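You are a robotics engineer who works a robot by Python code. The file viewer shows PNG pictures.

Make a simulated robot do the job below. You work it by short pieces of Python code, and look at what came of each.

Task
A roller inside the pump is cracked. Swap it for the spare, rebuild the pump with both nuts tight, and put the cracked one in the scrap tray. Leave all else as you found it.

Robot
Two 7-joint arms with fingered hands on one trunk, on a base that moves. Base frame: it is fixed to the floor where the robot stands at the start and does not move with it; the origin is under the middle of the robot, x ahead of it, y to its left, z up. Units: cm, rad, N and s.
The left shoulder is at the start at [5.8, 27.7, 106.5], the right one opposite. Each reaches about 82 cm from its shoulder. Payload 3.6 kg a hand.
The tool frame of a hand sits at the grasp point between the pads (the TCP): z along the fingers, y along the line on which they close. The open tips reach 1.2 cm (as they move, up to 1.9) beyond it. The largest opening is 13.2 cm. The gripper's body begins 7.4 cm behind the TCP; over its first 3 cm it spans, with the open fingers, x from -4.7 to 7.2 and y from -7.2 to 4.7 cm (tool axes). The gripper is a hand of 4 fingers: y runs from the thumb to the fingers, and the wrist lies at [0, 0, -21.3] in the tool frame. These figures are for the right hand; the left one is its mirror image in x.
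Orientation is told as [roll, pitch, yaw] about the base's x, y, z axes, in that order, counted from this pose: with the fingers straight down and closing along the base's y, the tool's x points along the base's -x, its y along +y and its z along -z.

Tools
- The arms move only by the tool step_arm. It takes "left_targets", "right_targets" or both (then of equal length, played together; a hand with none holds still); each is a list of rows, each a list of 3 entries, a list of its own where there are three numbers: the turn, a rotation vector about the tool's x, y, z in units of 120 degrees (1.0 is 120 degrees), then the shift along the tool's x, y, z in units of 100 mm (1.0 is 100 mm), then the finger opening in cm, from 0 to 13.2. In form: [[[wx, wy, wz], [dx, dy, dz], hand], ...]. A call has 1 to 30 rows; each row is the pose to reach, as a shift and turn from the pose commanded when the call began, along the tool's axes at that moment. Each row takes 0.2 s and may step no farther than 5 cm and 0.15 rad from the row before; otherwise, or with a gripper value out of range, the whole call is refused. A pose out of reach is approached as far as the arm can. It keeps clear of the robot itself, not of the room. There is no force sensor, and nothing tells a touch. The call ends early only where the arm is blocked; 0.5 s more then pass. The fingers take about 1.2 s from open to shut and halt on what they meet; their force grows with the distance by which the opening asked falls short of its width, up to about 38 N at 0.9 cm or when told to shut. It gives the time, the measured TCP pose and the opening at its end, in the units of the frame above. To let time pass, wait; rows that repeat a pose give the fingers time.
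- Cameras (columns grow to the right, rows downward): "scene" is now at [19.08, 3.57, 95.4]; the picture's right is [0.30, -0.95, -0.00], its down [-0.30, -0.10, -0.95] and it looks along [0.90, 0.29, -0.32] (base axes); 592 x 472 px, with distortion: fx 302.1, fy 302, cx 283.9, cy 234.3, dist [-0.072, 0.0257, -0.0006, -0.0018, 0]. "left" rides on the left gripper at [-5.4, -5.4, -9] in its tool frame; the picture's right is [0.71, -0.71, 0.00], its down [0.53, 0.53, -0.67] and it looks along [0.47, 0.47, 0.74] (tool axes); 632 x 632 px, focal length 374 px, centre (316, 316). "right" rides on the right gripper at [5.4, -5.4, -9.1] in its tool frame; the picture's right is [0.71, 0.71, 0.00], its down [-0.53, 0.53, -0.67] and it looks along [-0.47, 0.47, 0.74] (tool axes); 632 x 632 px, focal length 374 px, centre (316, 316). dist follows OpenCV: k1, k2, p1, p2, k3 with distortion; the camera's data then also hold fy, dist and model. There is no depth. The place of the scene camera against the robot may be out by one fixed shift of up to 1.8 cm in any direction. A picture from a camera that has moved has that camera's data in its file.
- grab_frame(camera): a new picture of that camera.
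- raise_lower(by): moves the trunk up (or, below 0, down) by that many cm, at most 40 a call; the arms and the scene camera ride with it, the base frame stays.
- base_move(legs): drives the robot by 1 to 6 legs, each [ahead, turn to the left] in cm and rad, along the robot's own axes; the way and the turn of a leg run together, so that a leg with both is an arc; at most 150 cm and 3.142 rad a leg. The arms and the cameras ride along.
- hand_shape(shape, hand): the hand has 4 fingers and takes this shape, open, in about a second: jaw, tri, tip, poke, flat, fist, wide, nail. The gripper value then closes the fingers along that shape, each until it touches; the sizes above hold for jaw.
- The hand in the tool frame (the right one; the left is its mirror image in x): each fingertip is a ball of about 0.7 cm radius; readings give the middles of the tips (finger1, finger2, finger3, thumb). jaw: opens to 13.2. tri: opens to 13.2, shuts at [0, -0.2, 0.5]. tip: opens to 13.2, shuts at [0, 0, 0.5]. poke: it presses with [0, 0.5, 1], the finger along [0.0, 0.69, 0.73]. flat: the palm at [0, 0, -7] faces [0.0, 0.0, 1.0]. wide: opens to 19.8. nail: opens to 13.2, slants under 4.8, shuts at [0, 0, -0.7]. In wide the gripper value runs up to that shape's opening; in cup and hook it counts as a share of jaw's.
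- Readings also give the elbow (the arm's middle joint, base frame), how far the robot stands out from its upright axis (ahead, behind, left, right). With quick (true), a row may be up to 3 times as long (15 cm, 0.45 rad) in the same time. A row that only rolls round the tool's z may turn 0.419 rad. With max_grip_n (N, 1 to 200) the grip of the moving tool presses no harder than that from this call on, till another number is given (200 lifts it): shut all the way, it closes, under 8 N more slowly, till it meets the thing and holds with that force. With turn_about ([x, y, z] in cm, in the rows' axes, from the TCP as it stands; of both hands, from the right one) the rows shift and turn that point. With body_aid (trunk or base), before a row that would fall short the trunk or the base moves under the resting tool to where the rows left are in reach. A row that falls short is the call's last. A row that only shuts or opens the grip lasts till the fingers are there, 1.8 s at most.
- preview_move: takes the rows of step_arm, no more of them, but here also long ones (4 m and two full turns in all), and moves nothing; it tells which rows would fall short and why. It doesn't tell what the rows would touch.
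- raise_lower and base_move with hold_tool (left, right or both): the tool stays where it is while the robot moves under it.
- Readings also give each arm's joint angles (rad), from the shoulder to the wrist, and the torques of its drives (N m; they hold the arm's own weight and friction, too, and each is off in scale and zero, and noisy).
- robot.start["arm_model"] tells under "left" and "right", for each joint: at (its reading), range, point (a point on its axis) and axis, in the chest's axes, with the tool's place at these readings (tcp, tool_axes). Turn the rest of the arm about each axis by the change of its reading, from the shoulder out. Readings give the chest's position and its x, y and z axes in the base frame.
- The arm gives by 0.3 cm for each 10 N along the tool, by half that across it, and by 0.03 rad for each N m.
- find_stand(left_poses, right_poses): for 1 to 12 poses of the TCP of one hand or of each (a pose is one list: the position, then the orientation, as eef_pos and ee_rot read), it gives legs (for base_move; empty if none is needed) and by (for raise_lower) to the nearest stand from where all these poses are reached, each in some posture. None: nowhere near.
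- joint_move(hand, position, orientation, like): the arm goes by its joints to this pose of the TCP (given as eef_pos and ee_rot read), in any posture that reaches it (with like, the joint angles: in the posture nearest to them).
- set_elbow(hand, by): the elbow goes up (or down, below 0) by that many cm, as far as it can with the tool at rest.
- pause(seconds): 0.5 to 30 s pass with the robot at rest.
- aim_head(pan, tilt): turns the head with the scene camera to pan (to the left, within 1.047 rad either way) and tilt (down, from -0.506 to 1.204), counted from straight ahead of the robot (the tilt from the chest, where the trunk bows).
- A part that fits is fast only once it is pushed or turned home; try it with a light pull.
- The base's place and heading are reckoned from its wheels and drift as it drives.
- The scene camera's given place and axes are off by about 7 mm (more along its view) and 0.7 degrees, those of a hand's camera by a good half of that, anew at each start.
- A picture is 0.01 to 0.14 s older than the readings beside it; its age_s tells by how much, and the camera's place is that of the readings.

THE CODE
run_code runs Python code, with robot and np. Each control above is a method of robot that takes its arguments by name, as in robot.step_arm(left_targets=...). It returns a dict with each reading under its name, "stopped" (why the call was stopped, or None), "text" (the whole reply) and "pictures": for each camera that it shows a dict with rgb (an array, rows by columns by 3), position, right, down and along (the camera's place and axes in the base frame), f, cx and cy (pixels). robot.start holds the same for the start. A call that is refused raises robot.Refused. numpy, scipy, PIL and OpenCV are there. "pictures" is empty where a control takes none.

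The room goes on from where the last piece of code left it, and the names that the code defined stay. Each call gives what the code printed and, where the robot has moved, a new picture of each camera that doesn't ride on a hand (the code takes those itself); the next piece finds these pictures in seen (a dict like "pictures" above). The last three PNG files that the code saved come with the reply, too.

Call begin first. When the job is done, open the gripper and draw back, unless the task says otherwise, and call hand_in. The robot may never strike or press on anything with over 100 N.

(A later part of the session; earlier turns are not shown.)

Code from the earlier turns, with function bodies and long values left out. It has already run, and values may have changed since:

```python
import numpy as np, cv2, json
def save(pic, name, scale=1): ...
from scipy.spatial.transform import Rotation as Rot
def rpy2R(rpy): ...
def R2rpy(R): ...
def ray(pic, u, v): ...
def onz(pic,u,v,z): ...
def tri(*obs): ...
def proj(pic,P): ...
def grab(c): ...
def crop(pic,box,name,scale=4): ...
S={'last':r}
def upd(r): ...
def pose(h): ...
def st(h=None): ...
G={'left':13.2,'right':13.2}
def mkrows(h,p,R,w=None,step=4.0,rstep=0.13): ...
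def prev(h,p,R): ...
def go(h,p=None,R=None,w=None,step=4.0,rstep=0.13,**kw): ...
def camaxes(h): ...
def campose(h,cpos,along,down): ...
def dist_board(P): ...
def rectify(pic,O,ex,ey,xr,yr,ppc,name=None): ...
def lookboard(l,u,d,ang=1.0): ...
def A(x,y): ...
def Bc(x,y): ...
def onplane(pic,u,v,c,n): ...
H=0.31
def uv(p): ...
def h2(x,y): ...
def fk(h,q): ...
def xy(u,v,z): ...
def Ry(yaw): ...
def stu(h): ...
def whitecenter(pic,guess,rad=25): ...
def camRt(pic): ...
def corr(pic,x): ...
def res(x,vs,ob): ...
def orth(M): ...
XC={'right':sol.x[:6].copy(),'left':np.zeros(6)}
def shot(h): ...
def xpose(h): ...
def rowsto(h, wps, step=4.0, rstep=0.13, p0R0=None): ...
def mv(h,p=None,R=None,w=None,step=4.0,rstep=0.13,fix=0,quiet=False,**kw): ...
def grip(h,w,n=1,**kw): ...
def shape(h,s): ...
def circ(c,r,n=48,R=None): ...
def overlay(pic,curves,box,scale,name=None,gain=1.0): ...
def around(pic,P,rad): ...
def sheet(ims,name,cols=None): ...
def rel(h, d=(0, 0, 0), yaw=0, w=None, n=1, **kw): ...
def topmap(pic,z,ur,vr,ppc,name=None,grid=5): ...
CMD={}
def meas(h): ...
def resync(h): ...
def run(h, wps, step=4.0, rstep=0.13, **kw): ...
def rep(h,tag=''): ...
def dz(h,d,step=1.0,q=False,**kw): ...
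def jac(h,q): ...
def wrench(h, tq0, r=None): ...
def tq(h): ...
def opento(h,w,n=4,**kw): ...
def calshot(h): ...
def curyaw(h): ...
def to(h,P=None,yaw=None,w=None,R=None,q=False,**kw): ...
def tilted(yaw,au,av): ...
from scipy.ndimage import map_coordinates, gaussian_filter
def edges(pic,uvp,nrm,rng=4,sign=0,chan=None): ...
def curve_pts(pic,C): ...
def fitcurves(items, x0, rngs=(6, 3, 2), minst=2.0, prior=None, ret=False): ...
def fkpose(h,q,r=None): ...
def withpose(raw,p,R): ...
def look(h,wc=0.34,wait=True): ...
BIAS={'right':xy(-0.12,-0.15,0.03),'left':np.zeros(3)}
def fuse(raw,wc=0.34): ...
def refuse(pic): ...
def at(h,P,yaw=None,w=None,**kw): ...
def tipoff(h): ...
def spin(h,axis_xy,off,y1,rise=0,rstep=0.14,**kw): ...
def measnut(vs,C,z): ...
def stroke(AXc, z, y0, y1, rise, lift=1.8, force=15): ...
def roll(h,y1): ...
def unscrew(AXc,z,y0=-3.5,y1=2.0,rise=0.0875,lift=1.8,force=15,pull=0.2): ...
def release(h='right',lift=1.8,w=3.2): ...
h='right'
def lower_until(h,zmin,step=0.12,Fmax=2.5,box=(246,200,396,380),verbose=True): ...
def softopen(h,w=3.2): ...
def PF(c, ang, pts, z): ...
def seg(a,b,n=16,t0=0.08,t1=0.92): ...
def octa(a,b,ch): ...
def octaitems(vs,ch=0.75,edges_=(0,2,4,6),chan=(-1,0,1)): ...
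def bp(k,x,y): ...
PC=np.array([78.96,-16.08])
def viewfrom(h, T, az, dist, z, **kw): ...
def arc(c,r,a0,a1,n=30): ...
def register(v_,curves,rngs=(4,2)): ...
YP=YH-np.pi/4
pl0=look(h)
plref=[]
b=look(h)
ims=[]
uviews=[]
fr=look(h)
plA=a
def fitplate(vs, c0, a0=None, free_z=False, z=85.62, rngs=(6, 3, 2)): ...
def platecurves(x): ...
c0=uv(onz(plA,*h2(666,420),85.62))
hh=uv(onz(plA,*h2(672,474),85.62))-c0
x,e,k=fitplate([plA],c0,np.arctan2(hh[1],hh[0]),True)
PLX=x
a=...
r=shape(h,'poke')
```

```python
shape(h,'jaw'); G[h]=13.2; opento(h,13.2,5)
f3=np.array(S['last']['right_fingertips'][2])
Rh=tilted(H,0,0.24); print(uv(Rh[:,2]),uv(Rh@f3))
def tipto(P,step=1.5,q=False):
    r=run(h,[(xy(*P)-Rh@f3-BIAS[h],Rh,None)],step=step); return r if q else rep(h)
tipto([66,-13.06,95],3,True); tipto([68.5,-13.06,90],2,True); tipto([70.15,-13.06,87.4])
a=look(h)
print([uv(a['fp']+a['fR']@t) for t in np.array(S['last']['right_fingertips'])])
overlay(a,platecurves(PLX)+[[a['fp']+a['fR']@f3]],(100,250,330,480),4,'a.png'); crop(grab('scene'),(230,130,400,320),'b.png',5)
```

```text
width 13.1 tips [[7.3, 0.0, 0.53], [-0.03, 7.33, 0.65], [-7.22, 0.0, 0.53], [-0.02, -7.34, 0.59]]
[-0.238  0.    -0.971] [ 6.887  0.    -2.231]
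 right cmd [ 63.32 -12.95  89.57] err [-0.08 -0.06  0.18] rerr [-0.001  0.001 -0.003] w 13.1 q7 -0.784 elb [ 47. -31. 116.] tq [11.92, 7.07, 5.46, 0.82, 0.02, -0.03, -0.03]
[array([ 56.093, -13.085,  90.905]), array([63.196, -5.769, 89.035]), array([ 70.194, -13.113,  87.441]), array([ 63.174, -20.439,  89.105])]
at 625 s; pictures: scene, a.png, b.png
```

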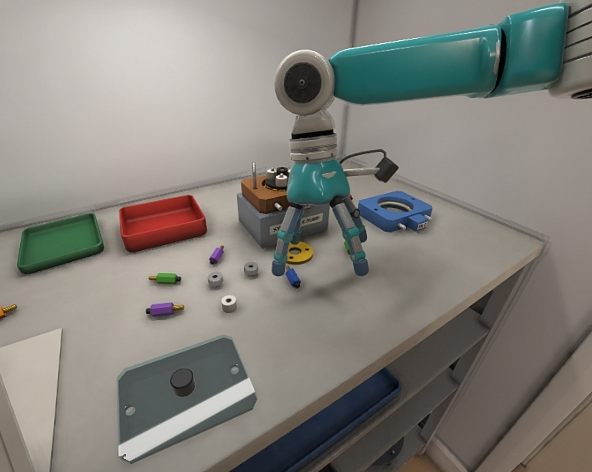

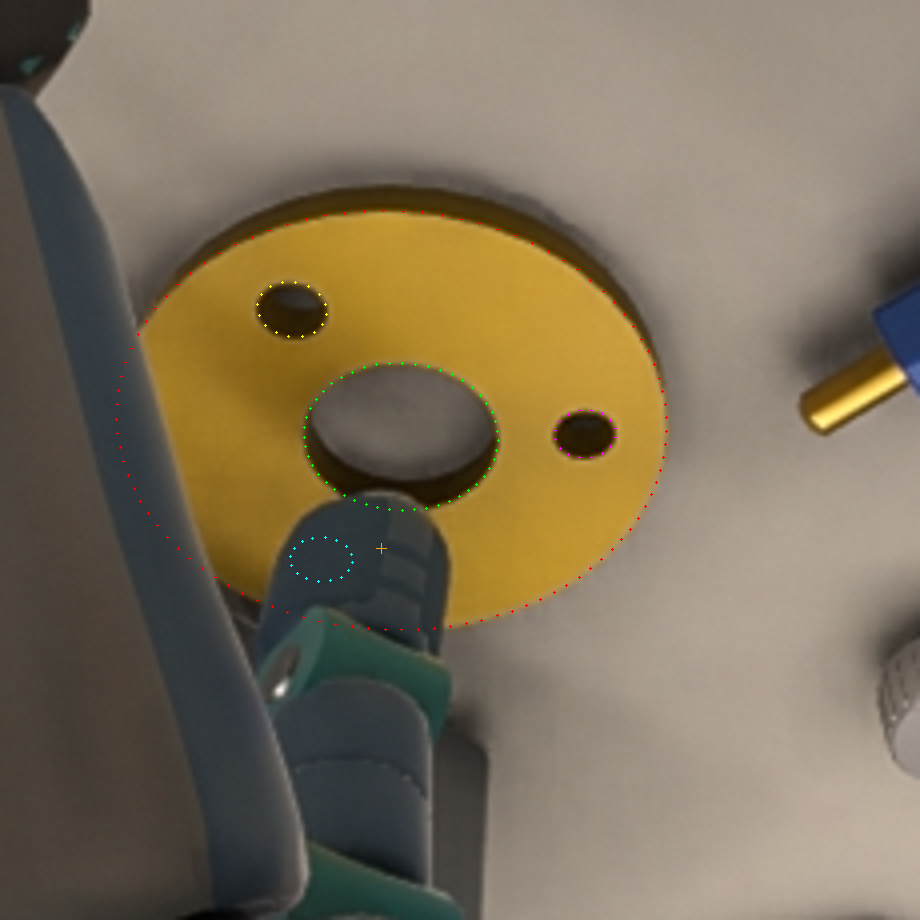

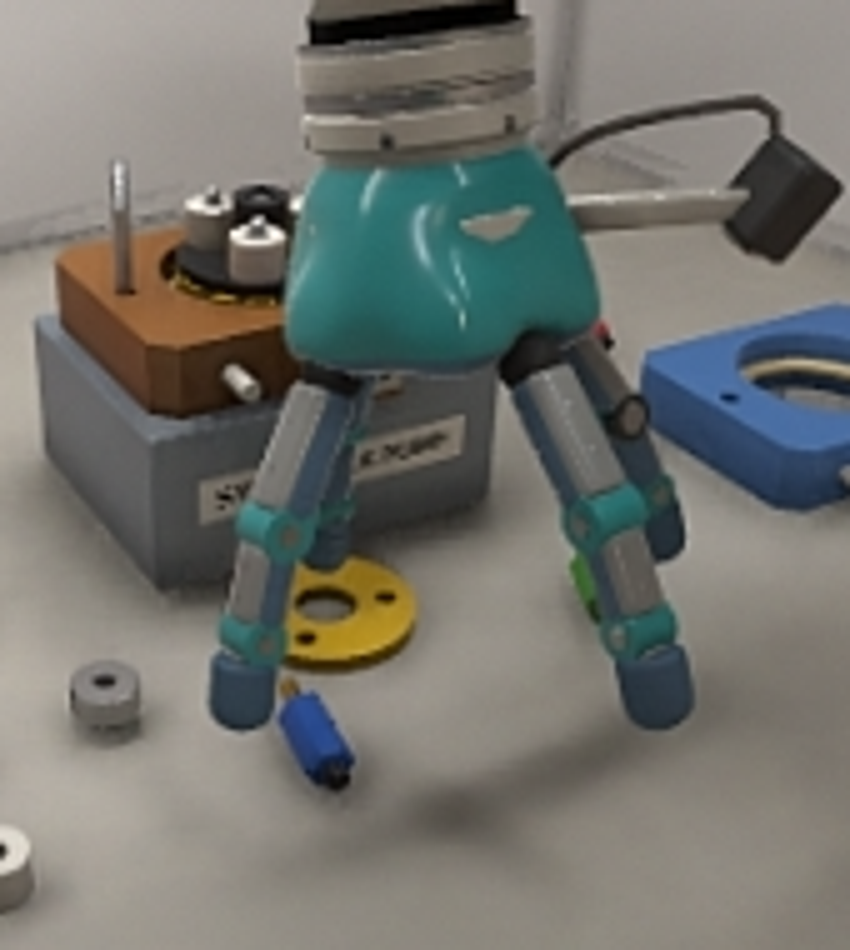

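```python
tipto([70.05,-13.06,86.5],0.5)
z0=CMD[h][0][2]
o=lower_until(h,z0-1.0,0.1,Fmax=2.0)
a=o[-1]; print('tip',uv(a['fp']+a['fR']@np.array(S['last']['right_fingertips'][2])),S['last']['right_fingertips'])
sheet([overlay(v_,platecurves(PLX)+[[v_['fp']+v_['fR']@f3]],(120,300,290,450),4) for v_ in (o[0],o[-1])],'a.png')
```

```text
right cmd [ 63.22 -12.95  88.67] err [-0.05 -0.27  0.17] rerr [-0.002  0.001 -0.003] w 13.1 q7 -0.789 elb [ 46. -31. 116.] tq [12.09, 6.34, 5.21, 1.22, 0.07, -0.12, -0.02]
  z 88.57 err [-0.09 -0.18  0.16] F [-0.1 -0.1  0.4] w 13.1
  z 88.47 err [-0.09 -0.11  0.11] F [-0.  -0.3 -0.1] w 13.1
  z 88.37 err [-0.09 -0.06  0.06] F [-0.4  0.  -0.2] w 13.1
  z 88.27 err [-0.11 -0.09  0.04] F [-0.   0.6  0.2] w 13.1
  z 88.17 err [-0.19 -0.07  0.12] F [-0.1  0.   0.2] w 13.1
  z 88.07 err [-0.05 -0.11  0.06] F [0.2 0.  0.2] w 13.1
  z 87.97 err [-0.12 -0.08  0.05] F [-0.2  0.6  0. ] w 13.1
  z 87.87 err [-0.02 -0.1   0.08] F [ 0.  -0.3  0.4] w 13.1
  z 87.77 err [-0.03 -0.1   0.17] F [ 0.2 -0.1 -1.1] w 13.1
  z 87.67 err [-0.05 -0.11  0.21] F [ 0.1  0.1 -0.4] w 13.1
tip [ 70.06  -13.085  85.642] [[7.3, 0.0, 0.53], [-0.03, 7.33, 0.65], [-7.22, 0.0, 0.53], [-0.02, -7.34, 0.59]]
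at 631 s; pictures: scene, a.png
```

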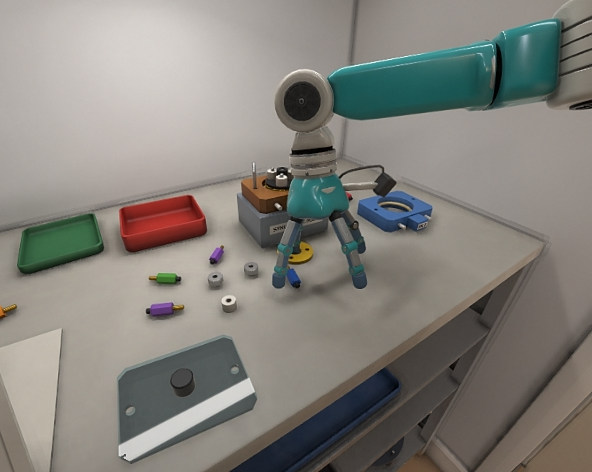

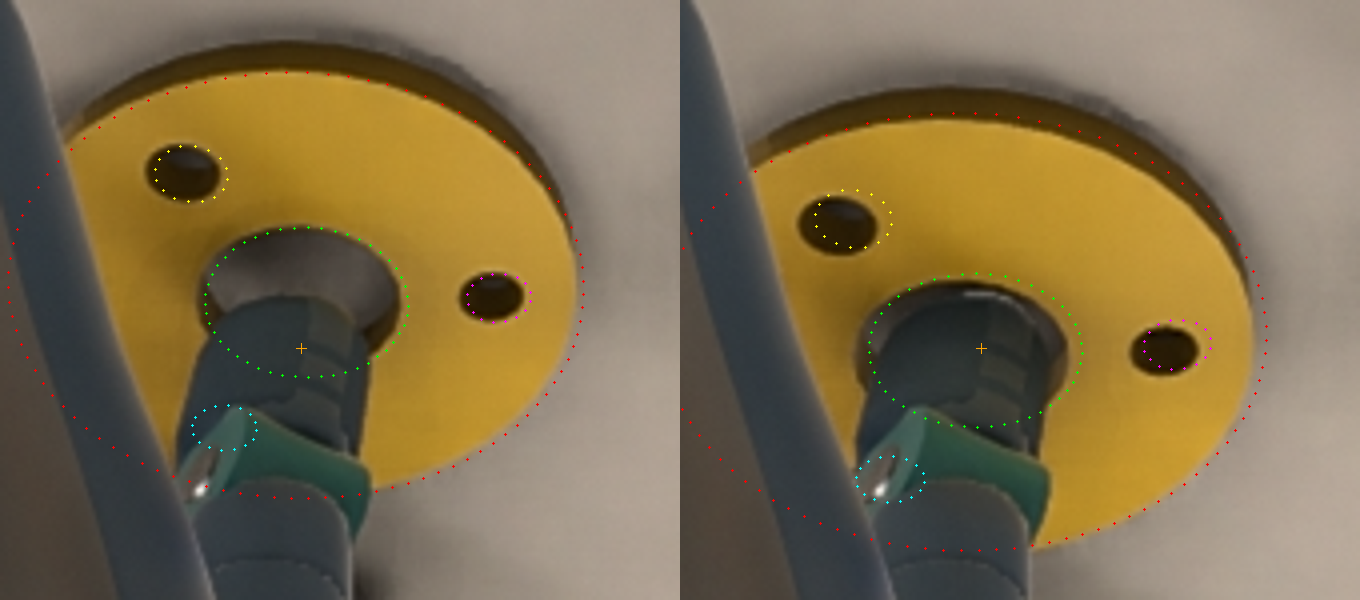

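```python
o=lower_until(h,CMD[h][0][2]-0.32,0.08,Fmax=2.0)
a=o[-1]; print('tip',uv(a['fp']+a['fR']@np.array(S['last']['right_fingertips'][2])),S['last']['right_fingertips'])
```

```text
z 87.59 err [-0.04 -0.14  0.19] F [-0.9  0.1  2.3] w 13.1
tip [ 70.126 -13.216  85.606] [[7.3, 0.0, 0.53], [-0.03, 7.33, 0.65], [-7.26, -0.1, 0.47], [-0.02, -7.34, 0.59]]
at 631 s; pictures: scene
```

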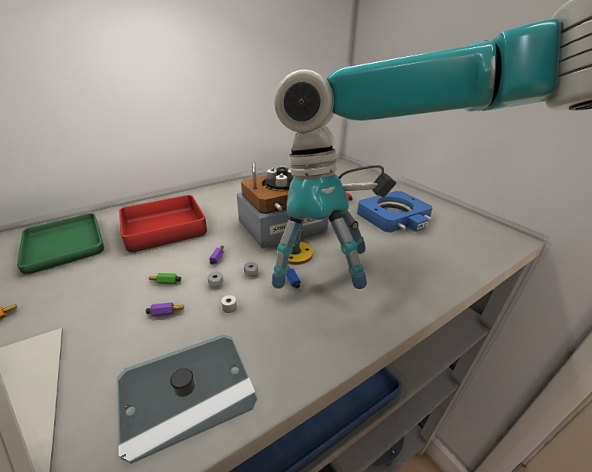

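```python
dz(h,0.15,q=True); p0=uv(CMD[h][0]); t0=tq(h); ims=[]
for du,dv in [(-1.5,-0.7),(-4.5,-2.2),(-9,-2.2),(-13.5,-2.2)]:
    run(h,[(xy(p0[0]+du,p0[1]+dv,p0[2]),None,None)],step=0.6); a=rep(h); print(wrench(h,t0))
    ims.append(overlay(a,[],(90,280,300,480),3))
sheet(ims,'a.png',2)
```

```text
right cmd [ 61.72 -13.65  87.74] err [-0.12 -0.06  0.13] rerr [-0.001 -0.002 -0.003] w 13.13 q7 -0.77 elb [ 45. -32. 115.] tq [11.23, 7.1, 5.32, 1.42, 0.19, -0.15, -0.01]
[0.453 0.399 1.025]
 right cmd [ 58.72 -15.15  87.74] err [ 0.01 -0.16  0.18] rerr [-0.001 -0.001 -0.003] w 13.12 q7 -0.74 elb [ 43. -34. 116.] tq [10.34, 7.68, 5.57, 1.59, 0.2, -0.12, -0.04]
[0.697 0.559 1.335]
 right cmd [ 54.22 -15.15  87.74] err [-0.24 -0.16  0.04] rerr [-0.003 -0.001 -0.003] w 13.13 q7 -0.642 elb [ 41. -36. 116.] tq [9.13, 7.85, 4.98, 1.57, 0.07, 0.05, 0.0]
[0.75  0.368 4.326]
 right cmd [ 49.72 -15.15  87.74] err [-0.05  0.01  0.04] rerr [-0.001 -0.002 -0.003] w 13.16 q7 -0.553 elb [ 39. -38. 117.] tq [8.15, 7.9, 4.36, 1.74, 0.14, -0.11, 0.04]
[2.109 0.561 5.763]
at 638 s; pictures: scene, a.png
```

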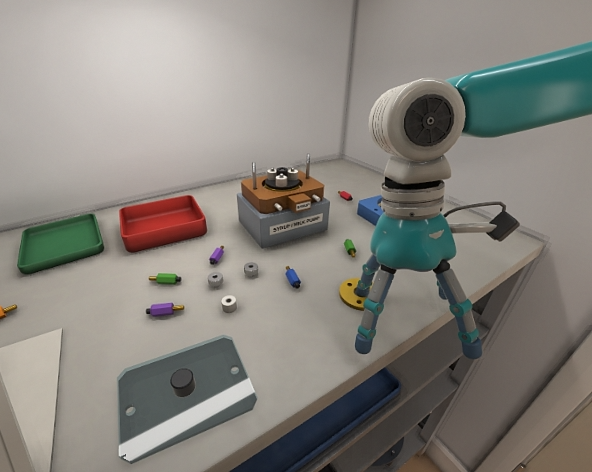

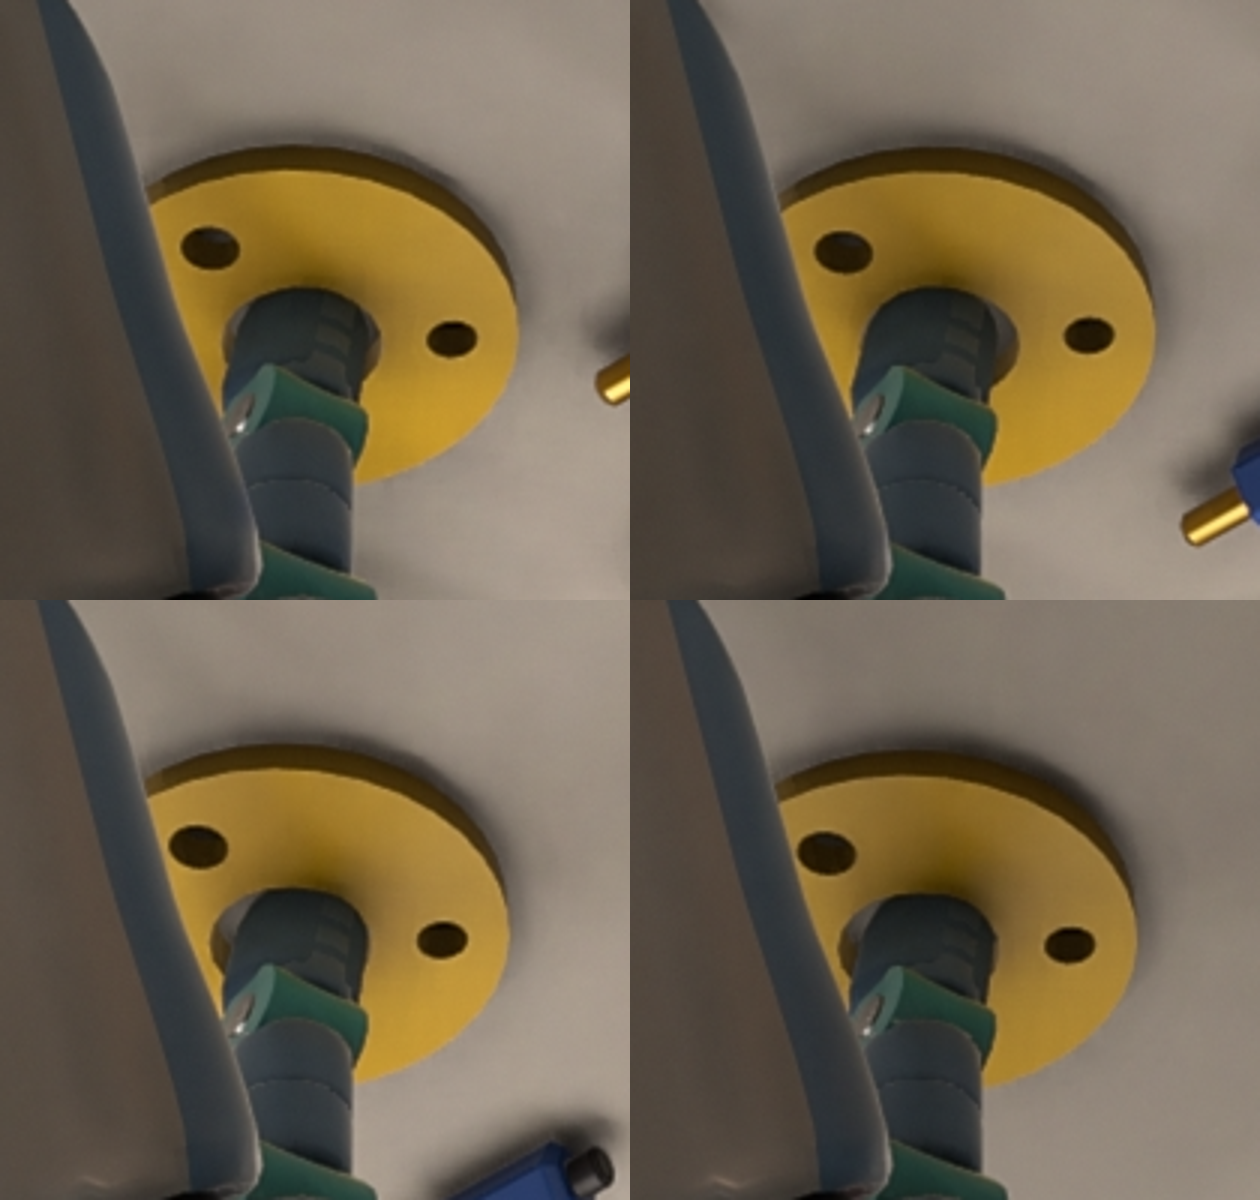

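```python
run(h,[(CMD[h][0]+xy(0.3,0,0),None,None)]); dz(h,3,q=True)
to(h,[57,-15.3,93],-0.47,q=True); opento(h,7.2,8)
to(h,[57,-15.3,89.5],-0.47); a=look(h)
def findplate(a,c,z=85.6):
    x,e,k=fitplate([a],c,None,z=z,rngs=(12,6,3))
    g=a['rgb'].astype(float)[...,0]; angs=np.linspace(0,2*np.pi/3,60,endpoint=False); sc=[]
    for t in angs:
        P=[xy(x[0]+r_*np.cos(t+k*2*np.pi/3+d),x[1]+r_*np.sin(t+k*2*np.pi/3+d),z) for k in range(3) for r_,d in ((2.05,0),(2.05,0.1),(2.05,-0.1),(1.85,0),(2.25,0))]
        q=proj(a,P); sc.append(map_coordinates(g,[q[:,1],q[:,0]],order=1).mean())
    return fitplate([a],x,angs[np.argmin(sc)],z=z,rngs=(4,2))
x,e,k=findplate(a,[57,-15.3]); print(x,e,k); PLX=x
overlay(a,platecurves(x),(156,100,486,400),3,'a.png')
to(h,[x[0]+0.05,x[1]+0.1,86.8],-0.47,step=0.8)
o=lower_until(h,85.7,0.1,Fmax=2.5); print(S['last']['right_fingertips'],uv(o[-1]['fp']))
```

```text
width 7.17 tips [[4.29, 0.06, 0.46], [0.02, 4.32, 0.48], [-4.31, 0.0, 0.48], [0.04, -4.29, 0.45]]
 right cmd [ 57.  -15.3  89.5] err [-0.31 -0.08 -0.12] rerr [-0.     0.002  0.001] w 7.17 q7 0.206 elb [ 39. -38. 117.] tq [9.04, 8.24, 4.88, 1.76, -0.01, 0.05, 0.02]
[ 57.162 -15.294  85.67    0.139] 0.10842860688406566 220
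 right cmd [ 57.21 -15.19  86.8 ] err [-0.04 -0.08 -0.06] rerr [-0.     0.     0.001] w 7.17 q7 0.185 elb [ 39. -37. 115.] tq [8.53, 7.66, 4.76, 1.69, 0.01, 0.01, -0.03]
  z 86.7 err [-0.03 -0.04  0.03] F [-0.4 -0.1 -0.1] w 7.17
  z 86.6 err [-0.06 -0.01  0.03] F [-0.  -0.2 -0.8] w 7.17
  z 86.5 err [-0.08 -0.1   0.07] F [-0.2  0.1 -0.2] w 7.17
  z 86.4 err [-0.05 -0.06  0.03] F [-0.5 -0.3  0.3] w 7.17
  z 86.3 err [-0.06 -0.05 -0.01] F [-0.2 -0.2  0.2] w 7.17
  z 86.2 err [-0.15 -0.1   0.04] F [-0.3  0.2  0. ] w 7.17
  z 86.1 err [-0.17 -0.07  0.12] F [ 0.4 -0.8  0.8] w 7.17
  z 86.0 err [-0.16 -0.06  0.21] F [-0.7 -0.5  2. ] w 7.17
  z 85.9 err [-0.08 -0.08  0.36] F [-0.6 -0.4  3.6] w 7.16
[[4.17, -0.01, 0.46], [0.02, 4.19, 0.51], [-4.31, 0.0, 0.48], [0.04, -4.29, 0.45]] [ 57.135 -15.27   86.256]
at 652 s; pictures: scene, a.png
```

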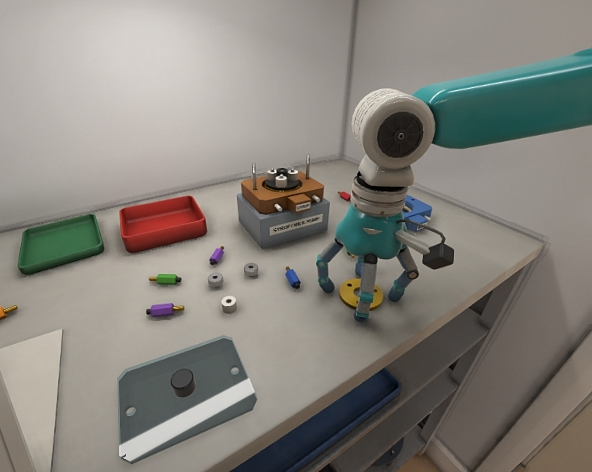

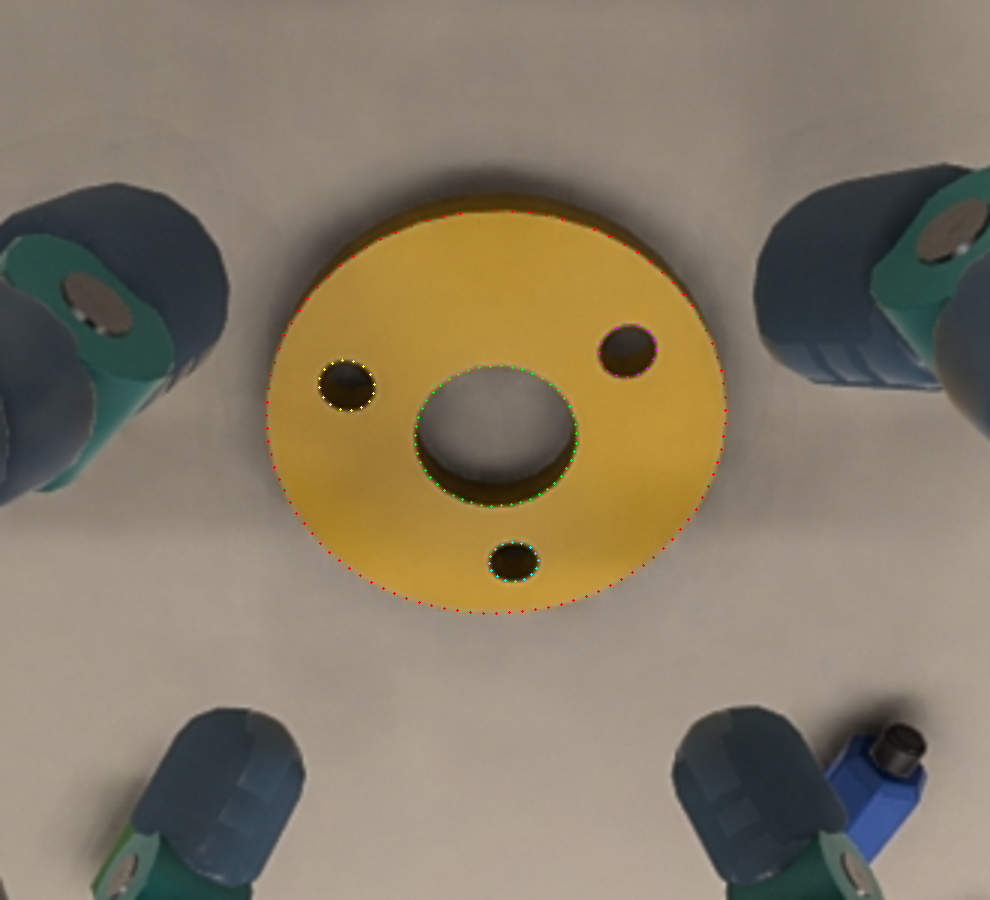

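```python
def toolcam(pic):
    h=pic['h']; q=corr(withpose(pic,np.zeros(3),np.eye(3)),XC[h]); q.pop('_g',None); return q
def plate_tool_curves(x):
    R=Rot.from_rotvec([x[4],x[5],0]).as_matrix(); c=np.array(x[:3])
    return [circ(c,2.99,96,R),circ(c,1.06,48,R)]+[circ(c+R@np.array([2.05*np.cos(x[3]+k*2*np.pi/3),2.05*np.sin(x[3]+k*2*np.pi/3),0]),0.35,24,R) for k in range(3)]
def plate_in_hand(pic,x0,rngs=(5,3,2)):
    t=toolcam(pic)
    x,e,k=fitcurves([(t,lambda x,i=i:plate_tool_curves(x)[i],0,(1,0.7,-1)) for i in range(5)],x0,rngs=rngs,minst=3); return x,e
def toolangle(ang,R):
    d=R.T@xy(np.cos(ang),np.sin(ang),0); return np.arctan2(d[1],d[0])
x=np.array([0,0,0.45,toolangle(np.radians(25.5),Ry(YP)),0,0])
for v_ in [pl0]+plref+[b]+uviews[:2]:
    x,e=plate_in_hand(v_,x); print(x,round(e,2),v_['fused']['tips'][:,:].round(2).tolist())
dz(h,0.12,q=True)
run(h,[(None,None,6.7),(None,None,6.2),(None,None,5.7),(None,None,4.5)],max_grip_n=4); opento(h,4.5,4)
x=np.array([0,0,0.6,toolangle(PLX[3],Ry(-0.47)),0,0]); a=look(h); x,e=plate_in_hand(a,x); print(S['last']['time'],x,e)
dz(h,0.7,step=0.25,q=True)
for i in range(5):
    a=look(h); x,e=plate_in_hand(a,x); print(S['last']['time'],x,round(e,2),S['last']['right_width']); upd(robot.pause(seconds=6))
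overlay(toolcam(a),plate_tool_curves(x),(156,130,486,430),3,'a.png');
```

```text
[-0.013 -0.052  0.486  1.831  0.003  0.003] 0.2 [[3.41, 0.04, 0.46], [0.05, 3.4, 0.49], [-3.42, -0.02, 0.43], [-0.04, -3.47, 0.46]]
[-0.012 -0.051  0.518  1.831  0.001 -0.005] 0.14 [[3.41, 0.04, 0.46], [0.05, 3.4, 0.49], [-3.42, -0.02, 0.43], [-0.04, -3.47, 0.46]]
[-0.011 -0.051  0.52   1.832  0.003 -0.004] 0.19 [[3.41, 0.04, 0.46], [0.05, 3.4, 0.49], [-3.42, -0.02, 0.43], [-0.04, -3.47, 0.46]]
[-0.009 -0.042  0.526  1.831  0.008 -0.002] 0.24 [[3.41, 0.04, 0.46], [0.05, 3.4, 0.49], [-3.42, -0.02, 0.43], [-0.04, -3.47, 0.46]]
[-0.008 -0.04   0.539  1.83   0.008 -0.002] 0.34 [[3.41, 0.04, 0.46], [0.05, 3.4, 0.49], [-3.42, -0.02, 0.43], [-0.04, -3.47, 0.46]]
[-0.014 -0.034  0.561  1.832  0.006 -0.003] 0.42 [[3.41, 0.04, 0.46], [0.05, 3.4, 0.49], [-3.42, -0.02, 0.43], [-0.04, -3.47, 0.46]]
[-0.02  -0.016  0.582  1.832  0.012 -0.006] 0.35 [[3.41, 0.04, 0.46], [0.05, 3.4, 0.49], [-3.42, -0.02, 0.43], [-0.04, -3.47, 0.46]]
[-0.035 -0.009  0.612  1.831  0.01  -0.018] 0.32 [[3.41, 0.04, 0.46], [0.05, 3.4, 0.49], [-3.42, -0.02, 0.43], [-0.04, -3.47, 0.46]]
[-0.023 -0.017  0.6    1.832  0.013 -0.013] 0.3 [[3.41, 0.04, 0.46], [0.05, 3.4, 0.49], [-3.42, -0.02, 0.43], [-0.04, -3.47, 0.46]]
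width 5.87 tips [[3.47, -0.01, 0.5], [-0.05, 3.34, 0.48], [-3.39, 0.02, 0.41], [-0.01, -3.47, 0.52]]
654.8 [-0.011 -0.084  0.577  2.222  0.003  0.003] 0.19408705656276537
656.4 [-0.031 -0.051  0.505  2.228 -0.062  0.101] 0.72 5.07
662.9 [ 0.216 -0.238  0.133  2.211 -0.058  0.15 ] 0.67 5.07
669.4 [ 0.359 -0.399 -0.164  2.157 -0.037  0.222] 0.46 5.07
675.9 [ 0.336 -0.385 -0.125  2.155 -0.035  0.219] 0.39 5.07
682.4 [ 0.392 -0.41  -0.203  2.155 -0.03   0.222] 0.36 5.07
at 688 s; pictures: scene, a.png
```

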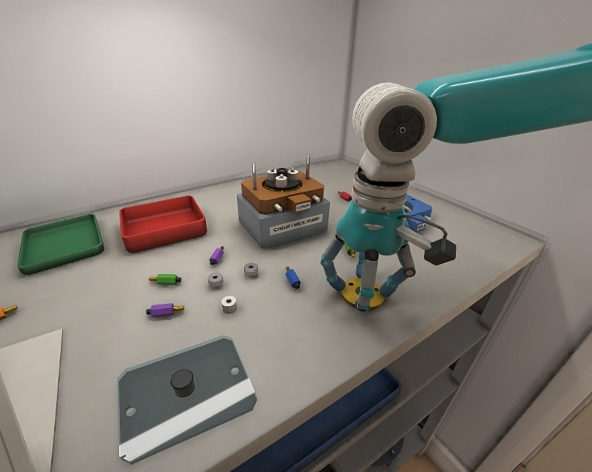

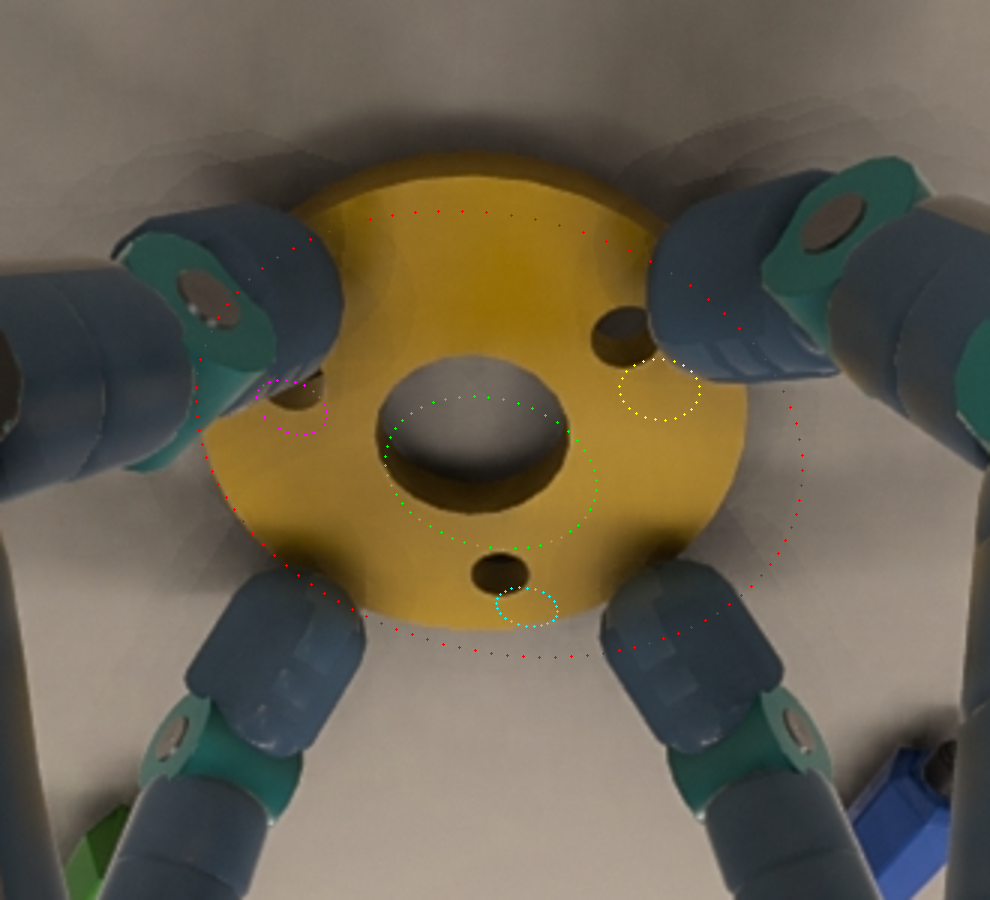

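```python
opento(h,7.2,4); to(h,[57,-12,96],curyaw(h),q=True); to(h,[57,-12,96],-0.55,q=True)
ims=[]
sc=grab('scene'); d=CMD[h][0]-np.array(sc['position']); ysc=np.arctan2(d[1],d[0]); print(ysc)
to(h,None,ysc,q=True)
for shp,ws in (('nail',(7.0,5.8,4.8,2.0)),('tip',(7.0,5.8,4.8,2.0))):
    shape(h,shp); G[h]=13.2
    for w in ws:
        opento(h,w,7); sc=grab('scene'); ims.append(overlay(sc,[],around(sc,CMD[h][0]+[0,0,2],55),3.6,gain=1.3))
sheet(ims,'a.png',4)
```

```text
width 7.12 tips [[4.17, 0.01, 0.58], [0.01, 4.19, 0.47], [-4.29, 0.05, 0.48], [0.05, -4.28, 0.53]]
-0.5582379490354004
width 6.99 tips [[9.51, 0.0, -0.88], [-0.01, 4.11, 0.4], [-9.59, 0.0, -0.93], [0.03, -4.16, 0.41]]
width 5.79 tips [[9.51, 0.0, -0.88], [0.01, 3.47, -0.16], [-9.53, 0.05, -0.83], [0.06, -3.51, -0.08]]
width 4.87 tips [[9.46, 0.01, -0.75], [-0.05, 3.13, -0.73], [-9.38, -0.03, -0.84], [0.02, -3.01, -0.75]]
width 2.01 tips [[9.22, 0.09, -0.56], [-0.05, 1.67, -0.66], [-9.68, 0.05, -1.06], [-0.06, -1.71, -0.54]]
width 6.97 tips [[9.6, 0.02, -0.97], [0.0, 4.18, 0.52], [-9.5, -0.09, -0.73], [-0.1, -4.18, 0.67]]
width 5.75 tips [[9.67, 0.02, -0.9], [0.03, 3.64, 0.51], [-9.39, -0.05, -0.69], [0.01, -3.67, 0.56]]
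width 4.79 tips [[9.69, -0.05, -1.04], [-0.07, 3.1, 0.48], [-9.1, 0.01, -0.47], [-0.04, -3.03, 0.5]]
width 1.9 tips [[9.62, -0.02, -1.03], [0.04, 1.67, 0.63], [-9.6, 0.02, -0.89], [0.0, -1.58, 0.53]]
at 713 s; pictures: scene, a.png
```

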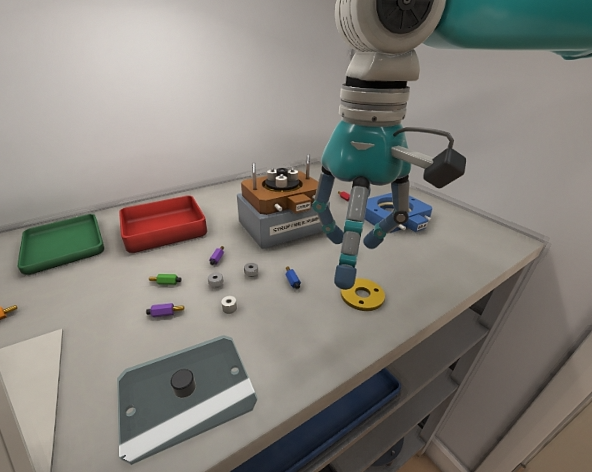

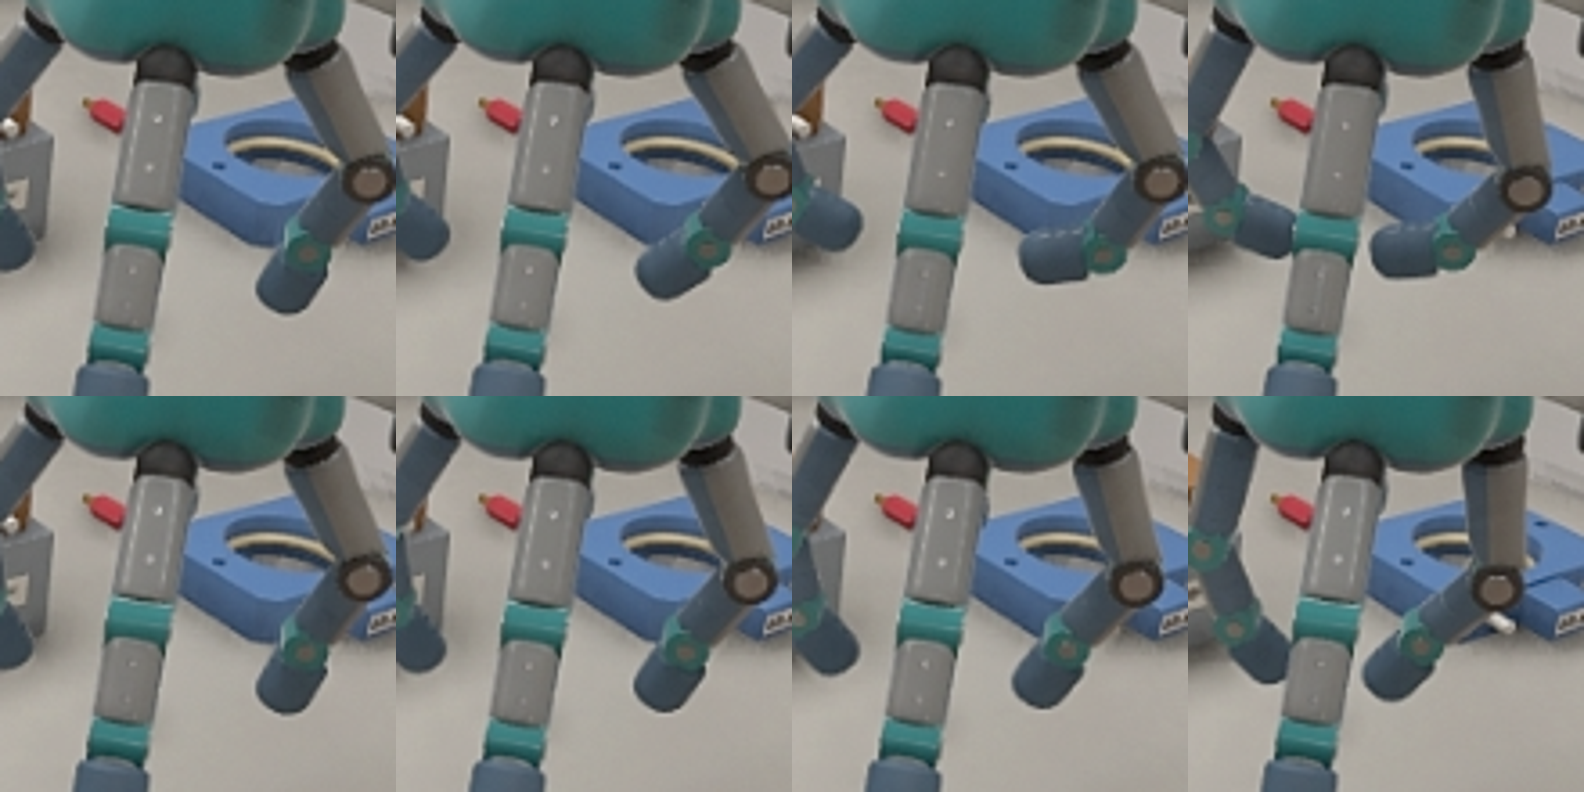

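```python
shape(h,'nail'); G[h]=13.2; opento(h,7.5,6); opento(h,6.5,2); opento(h,6.0,4)
YN=H-np.pi/2
to(h,[57.2,-15.2,91],YN,q=True); to(h,[57.2,-15.2,88.5],YN,q=True); a=look(h,wc=0)
x,e,k=findplate(a,[57.16,-15.3]); print(x,e,k); PLX=x
to(h,[x[0]+0.08,x[1]+0.07,86.5],YN,step=0.8)
o=lower_until(h,85.3,0.1,Fmax=2.0); print(S['last']['right_fingertips'],uv(o[-1]['fp']))
sheet([overlay(a,platecurves(x),(156,100,486,430),2),overlay(o[-1],platecurves(x),(156,100,486,430),2)],'a.png')
sc=grab('scene'); overlay(sc,[],around(sc,CMD[h][0]+[0,0,2],70),6,'b.png',gain=1.3);
```

```text
width 7.51 tips [[9.63, -0.01, -1.01], [0.01, 4.36, 0.51], [-9.6, 0.02, -0.89], [-0.03, -4.5, 0.47]]
width 6.44 tips [[9.63, -0.01, -1.01], [0.03, 3.82, 0.24], [-9.68, 0.0, -0.97], [0.06, -3.84, 0.18]]
width 5.96 tips [[9.62, 0.0, -0.87], [-0.02, 3.59, 0.03], [-9.53, 0.0, -0.89], [-0.03, -3.54, -0.05]]
[ 56.942 -15.46   85.6     0.172] 0.12911429606089492 211
 right cmd [ 57.02 -15.39  86.5 ] err [-0.04 -0.26  0.03] rerr [ 0.001  0.    -0.005] w 5.97 q7 0.949 elb [ 38. -37. 114.] tq [8.37, 8.42, 4.93, 2.44, -0.01, 0.1, 0.0]
  z 86.4 err [-0.08 -0.11 -0.01] F [-0.5  0.   1.3] w 5.97
  z 86.3 err [-0.04 -0.14  0.07] F [-0.3 -0.   1. ] w 5.97
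  z 86.2 err [-0.16 -0.16  0.07] F [ 0.1  0.1 -0.4] w 5.97
  z 86.1 err [-0.08 -0.2   0.09] F [-0.6  0.   0.8] w 5.97
  z 86.0 err [-0.16 -0.05  0.17] F [-0.4  0.1  1.6] w 5.97
  z 85.9 err [-0.01 -0.13  0.2 ] F [-0.5  0.1  0.8] w 5.97
  z 85.8 err [-0.12 -0.03  0.07] F [-0.2 -0.2  1. ] w 5.97
  z 85.7 err [-0.09 -0.09  0.15] F [-0.4  0.3  0.8] w 5.97
  z 85.6 err [-0.08 -0.11  0.12] F [-0.2 -0.3  0.6] w 5.97
  z 85.5 err [-0.02 -0.11  0.11] F [ 0.1 -0.3  0.8] w 5.98
  z 85.4 err [-0.03 -0.11  0.21] F [-1.  -0.7  4.1] w 5.94
[[9.48, -0.02, -0.96], [-0.09, 3.56, -0.09], [-9.58, -0.04, -0.94], [0.02, -3.56, -0.08]] [ 56.994 -15.5    85.609]
at 728 s; pictures: scene, a.png, b.png
```

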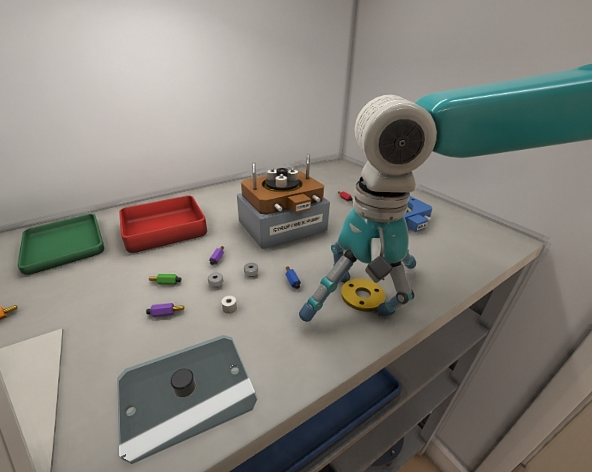

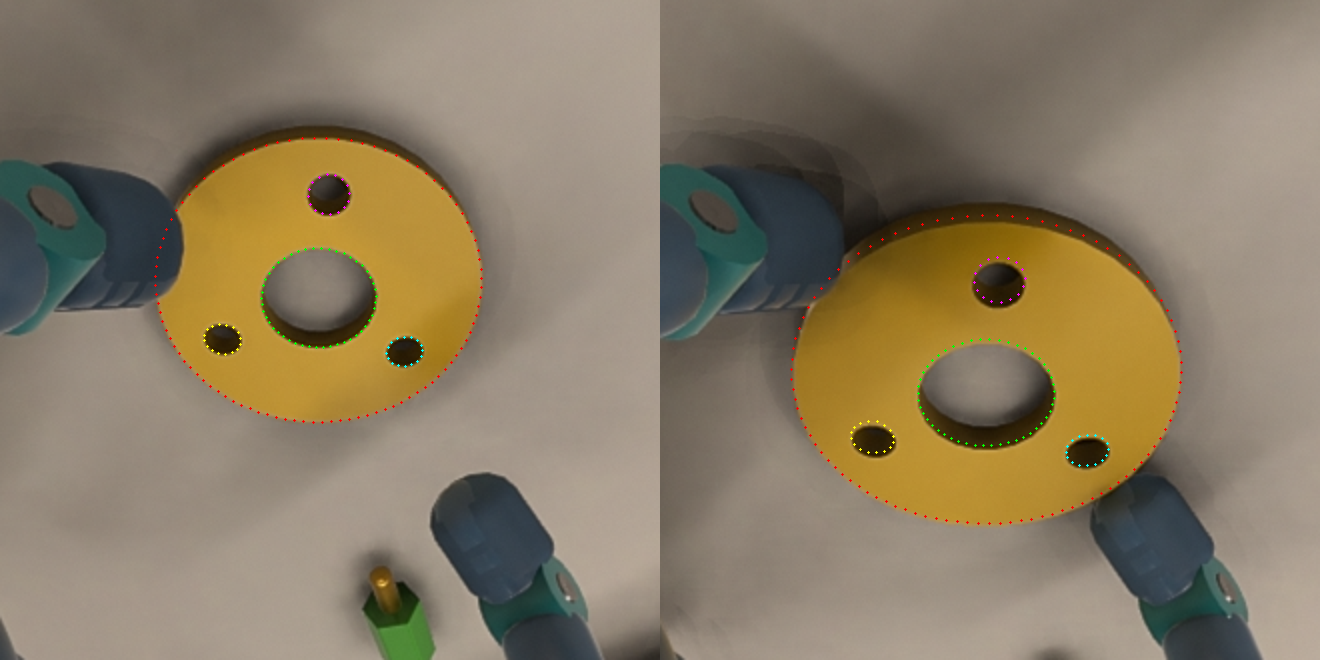

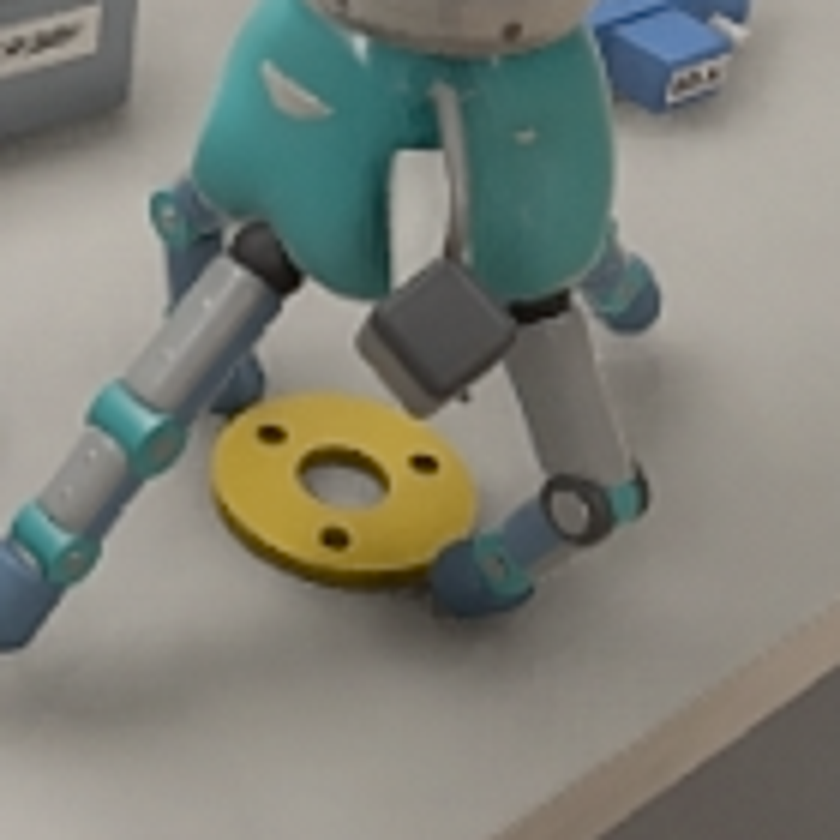

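```python
t0=tq(h); p0=CMD[h][0].copy()
run(h,[(p0+[0,0,-0.05],None,5.6),(p0+[0,0,-0.15],None,5.3),(p0+[0,0,-0.2],None,4.0),(None,None,3.0)],max_grip_n=5); opento(h,3.0,4); print(wrench(h,t0)); a=rep(h)
a=look(h,wc=0); x=np.array([0,0,-0.15,toolangle(PLX[3],Ry(YN)),0,0]); x,e=plate_in_hand(a,x,(8,4,2)); print(S['last']['time'],x,e)
dz(h,1.0,step=0.25,q=True); b=look(h); 
x2,e=plate_in_hand(b,x,(8,4,2)); print(S['last']['time'],x2,round(e,2),S['last']['right_width'],S['last']['right_fingertips'])
sheet([overlay(toolcam(a),plate_tool_curves(x),(156,130,486,430),2),overlay(toolcam(b),plate_tool_curves(x2),(156,130,486,430),2)],'a.png')
sc=grab('scene'); overlay(sc,[],around(sc,CMD[h][0]+[0,0,1],50),8,'b.png',gain=1.3);
```

```text
width 5.73 tips [[8.15, 0.01, -0.02], [-0.02, 3.39, -0.18], [-8.5, -0.02, -0.07], [-0.02, -3.58, -0.21]]
[1.317 0.262 2.106]
 right cmd [ 57.02 -15.39  85.2 ] err [-0.11 -0.02  0.33] rerr [ 0.003 -0.002 -0.005] w 5.73 q7 0.953 elb [ 38. -37. 114.] tq [6.68, 6.91, 3.26, 1.41, 0.16, 0.05, -0.03]
730.3 [-0.045 -0.021 -0.1    1.382  0.003 -0.001] 0.16586265787679416
731.9 [-0.016  0.054  0.091  1.374  0.067  0.013] 0.18 5.7 [[7.94, 0.01, 0.2], [-0.05, 3.21, -0.22], [-8.31, 0.01, 0.13], [0.01, -3.39, -0.17]]
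at 732 s; pictures: scene, a.png, b.png
```

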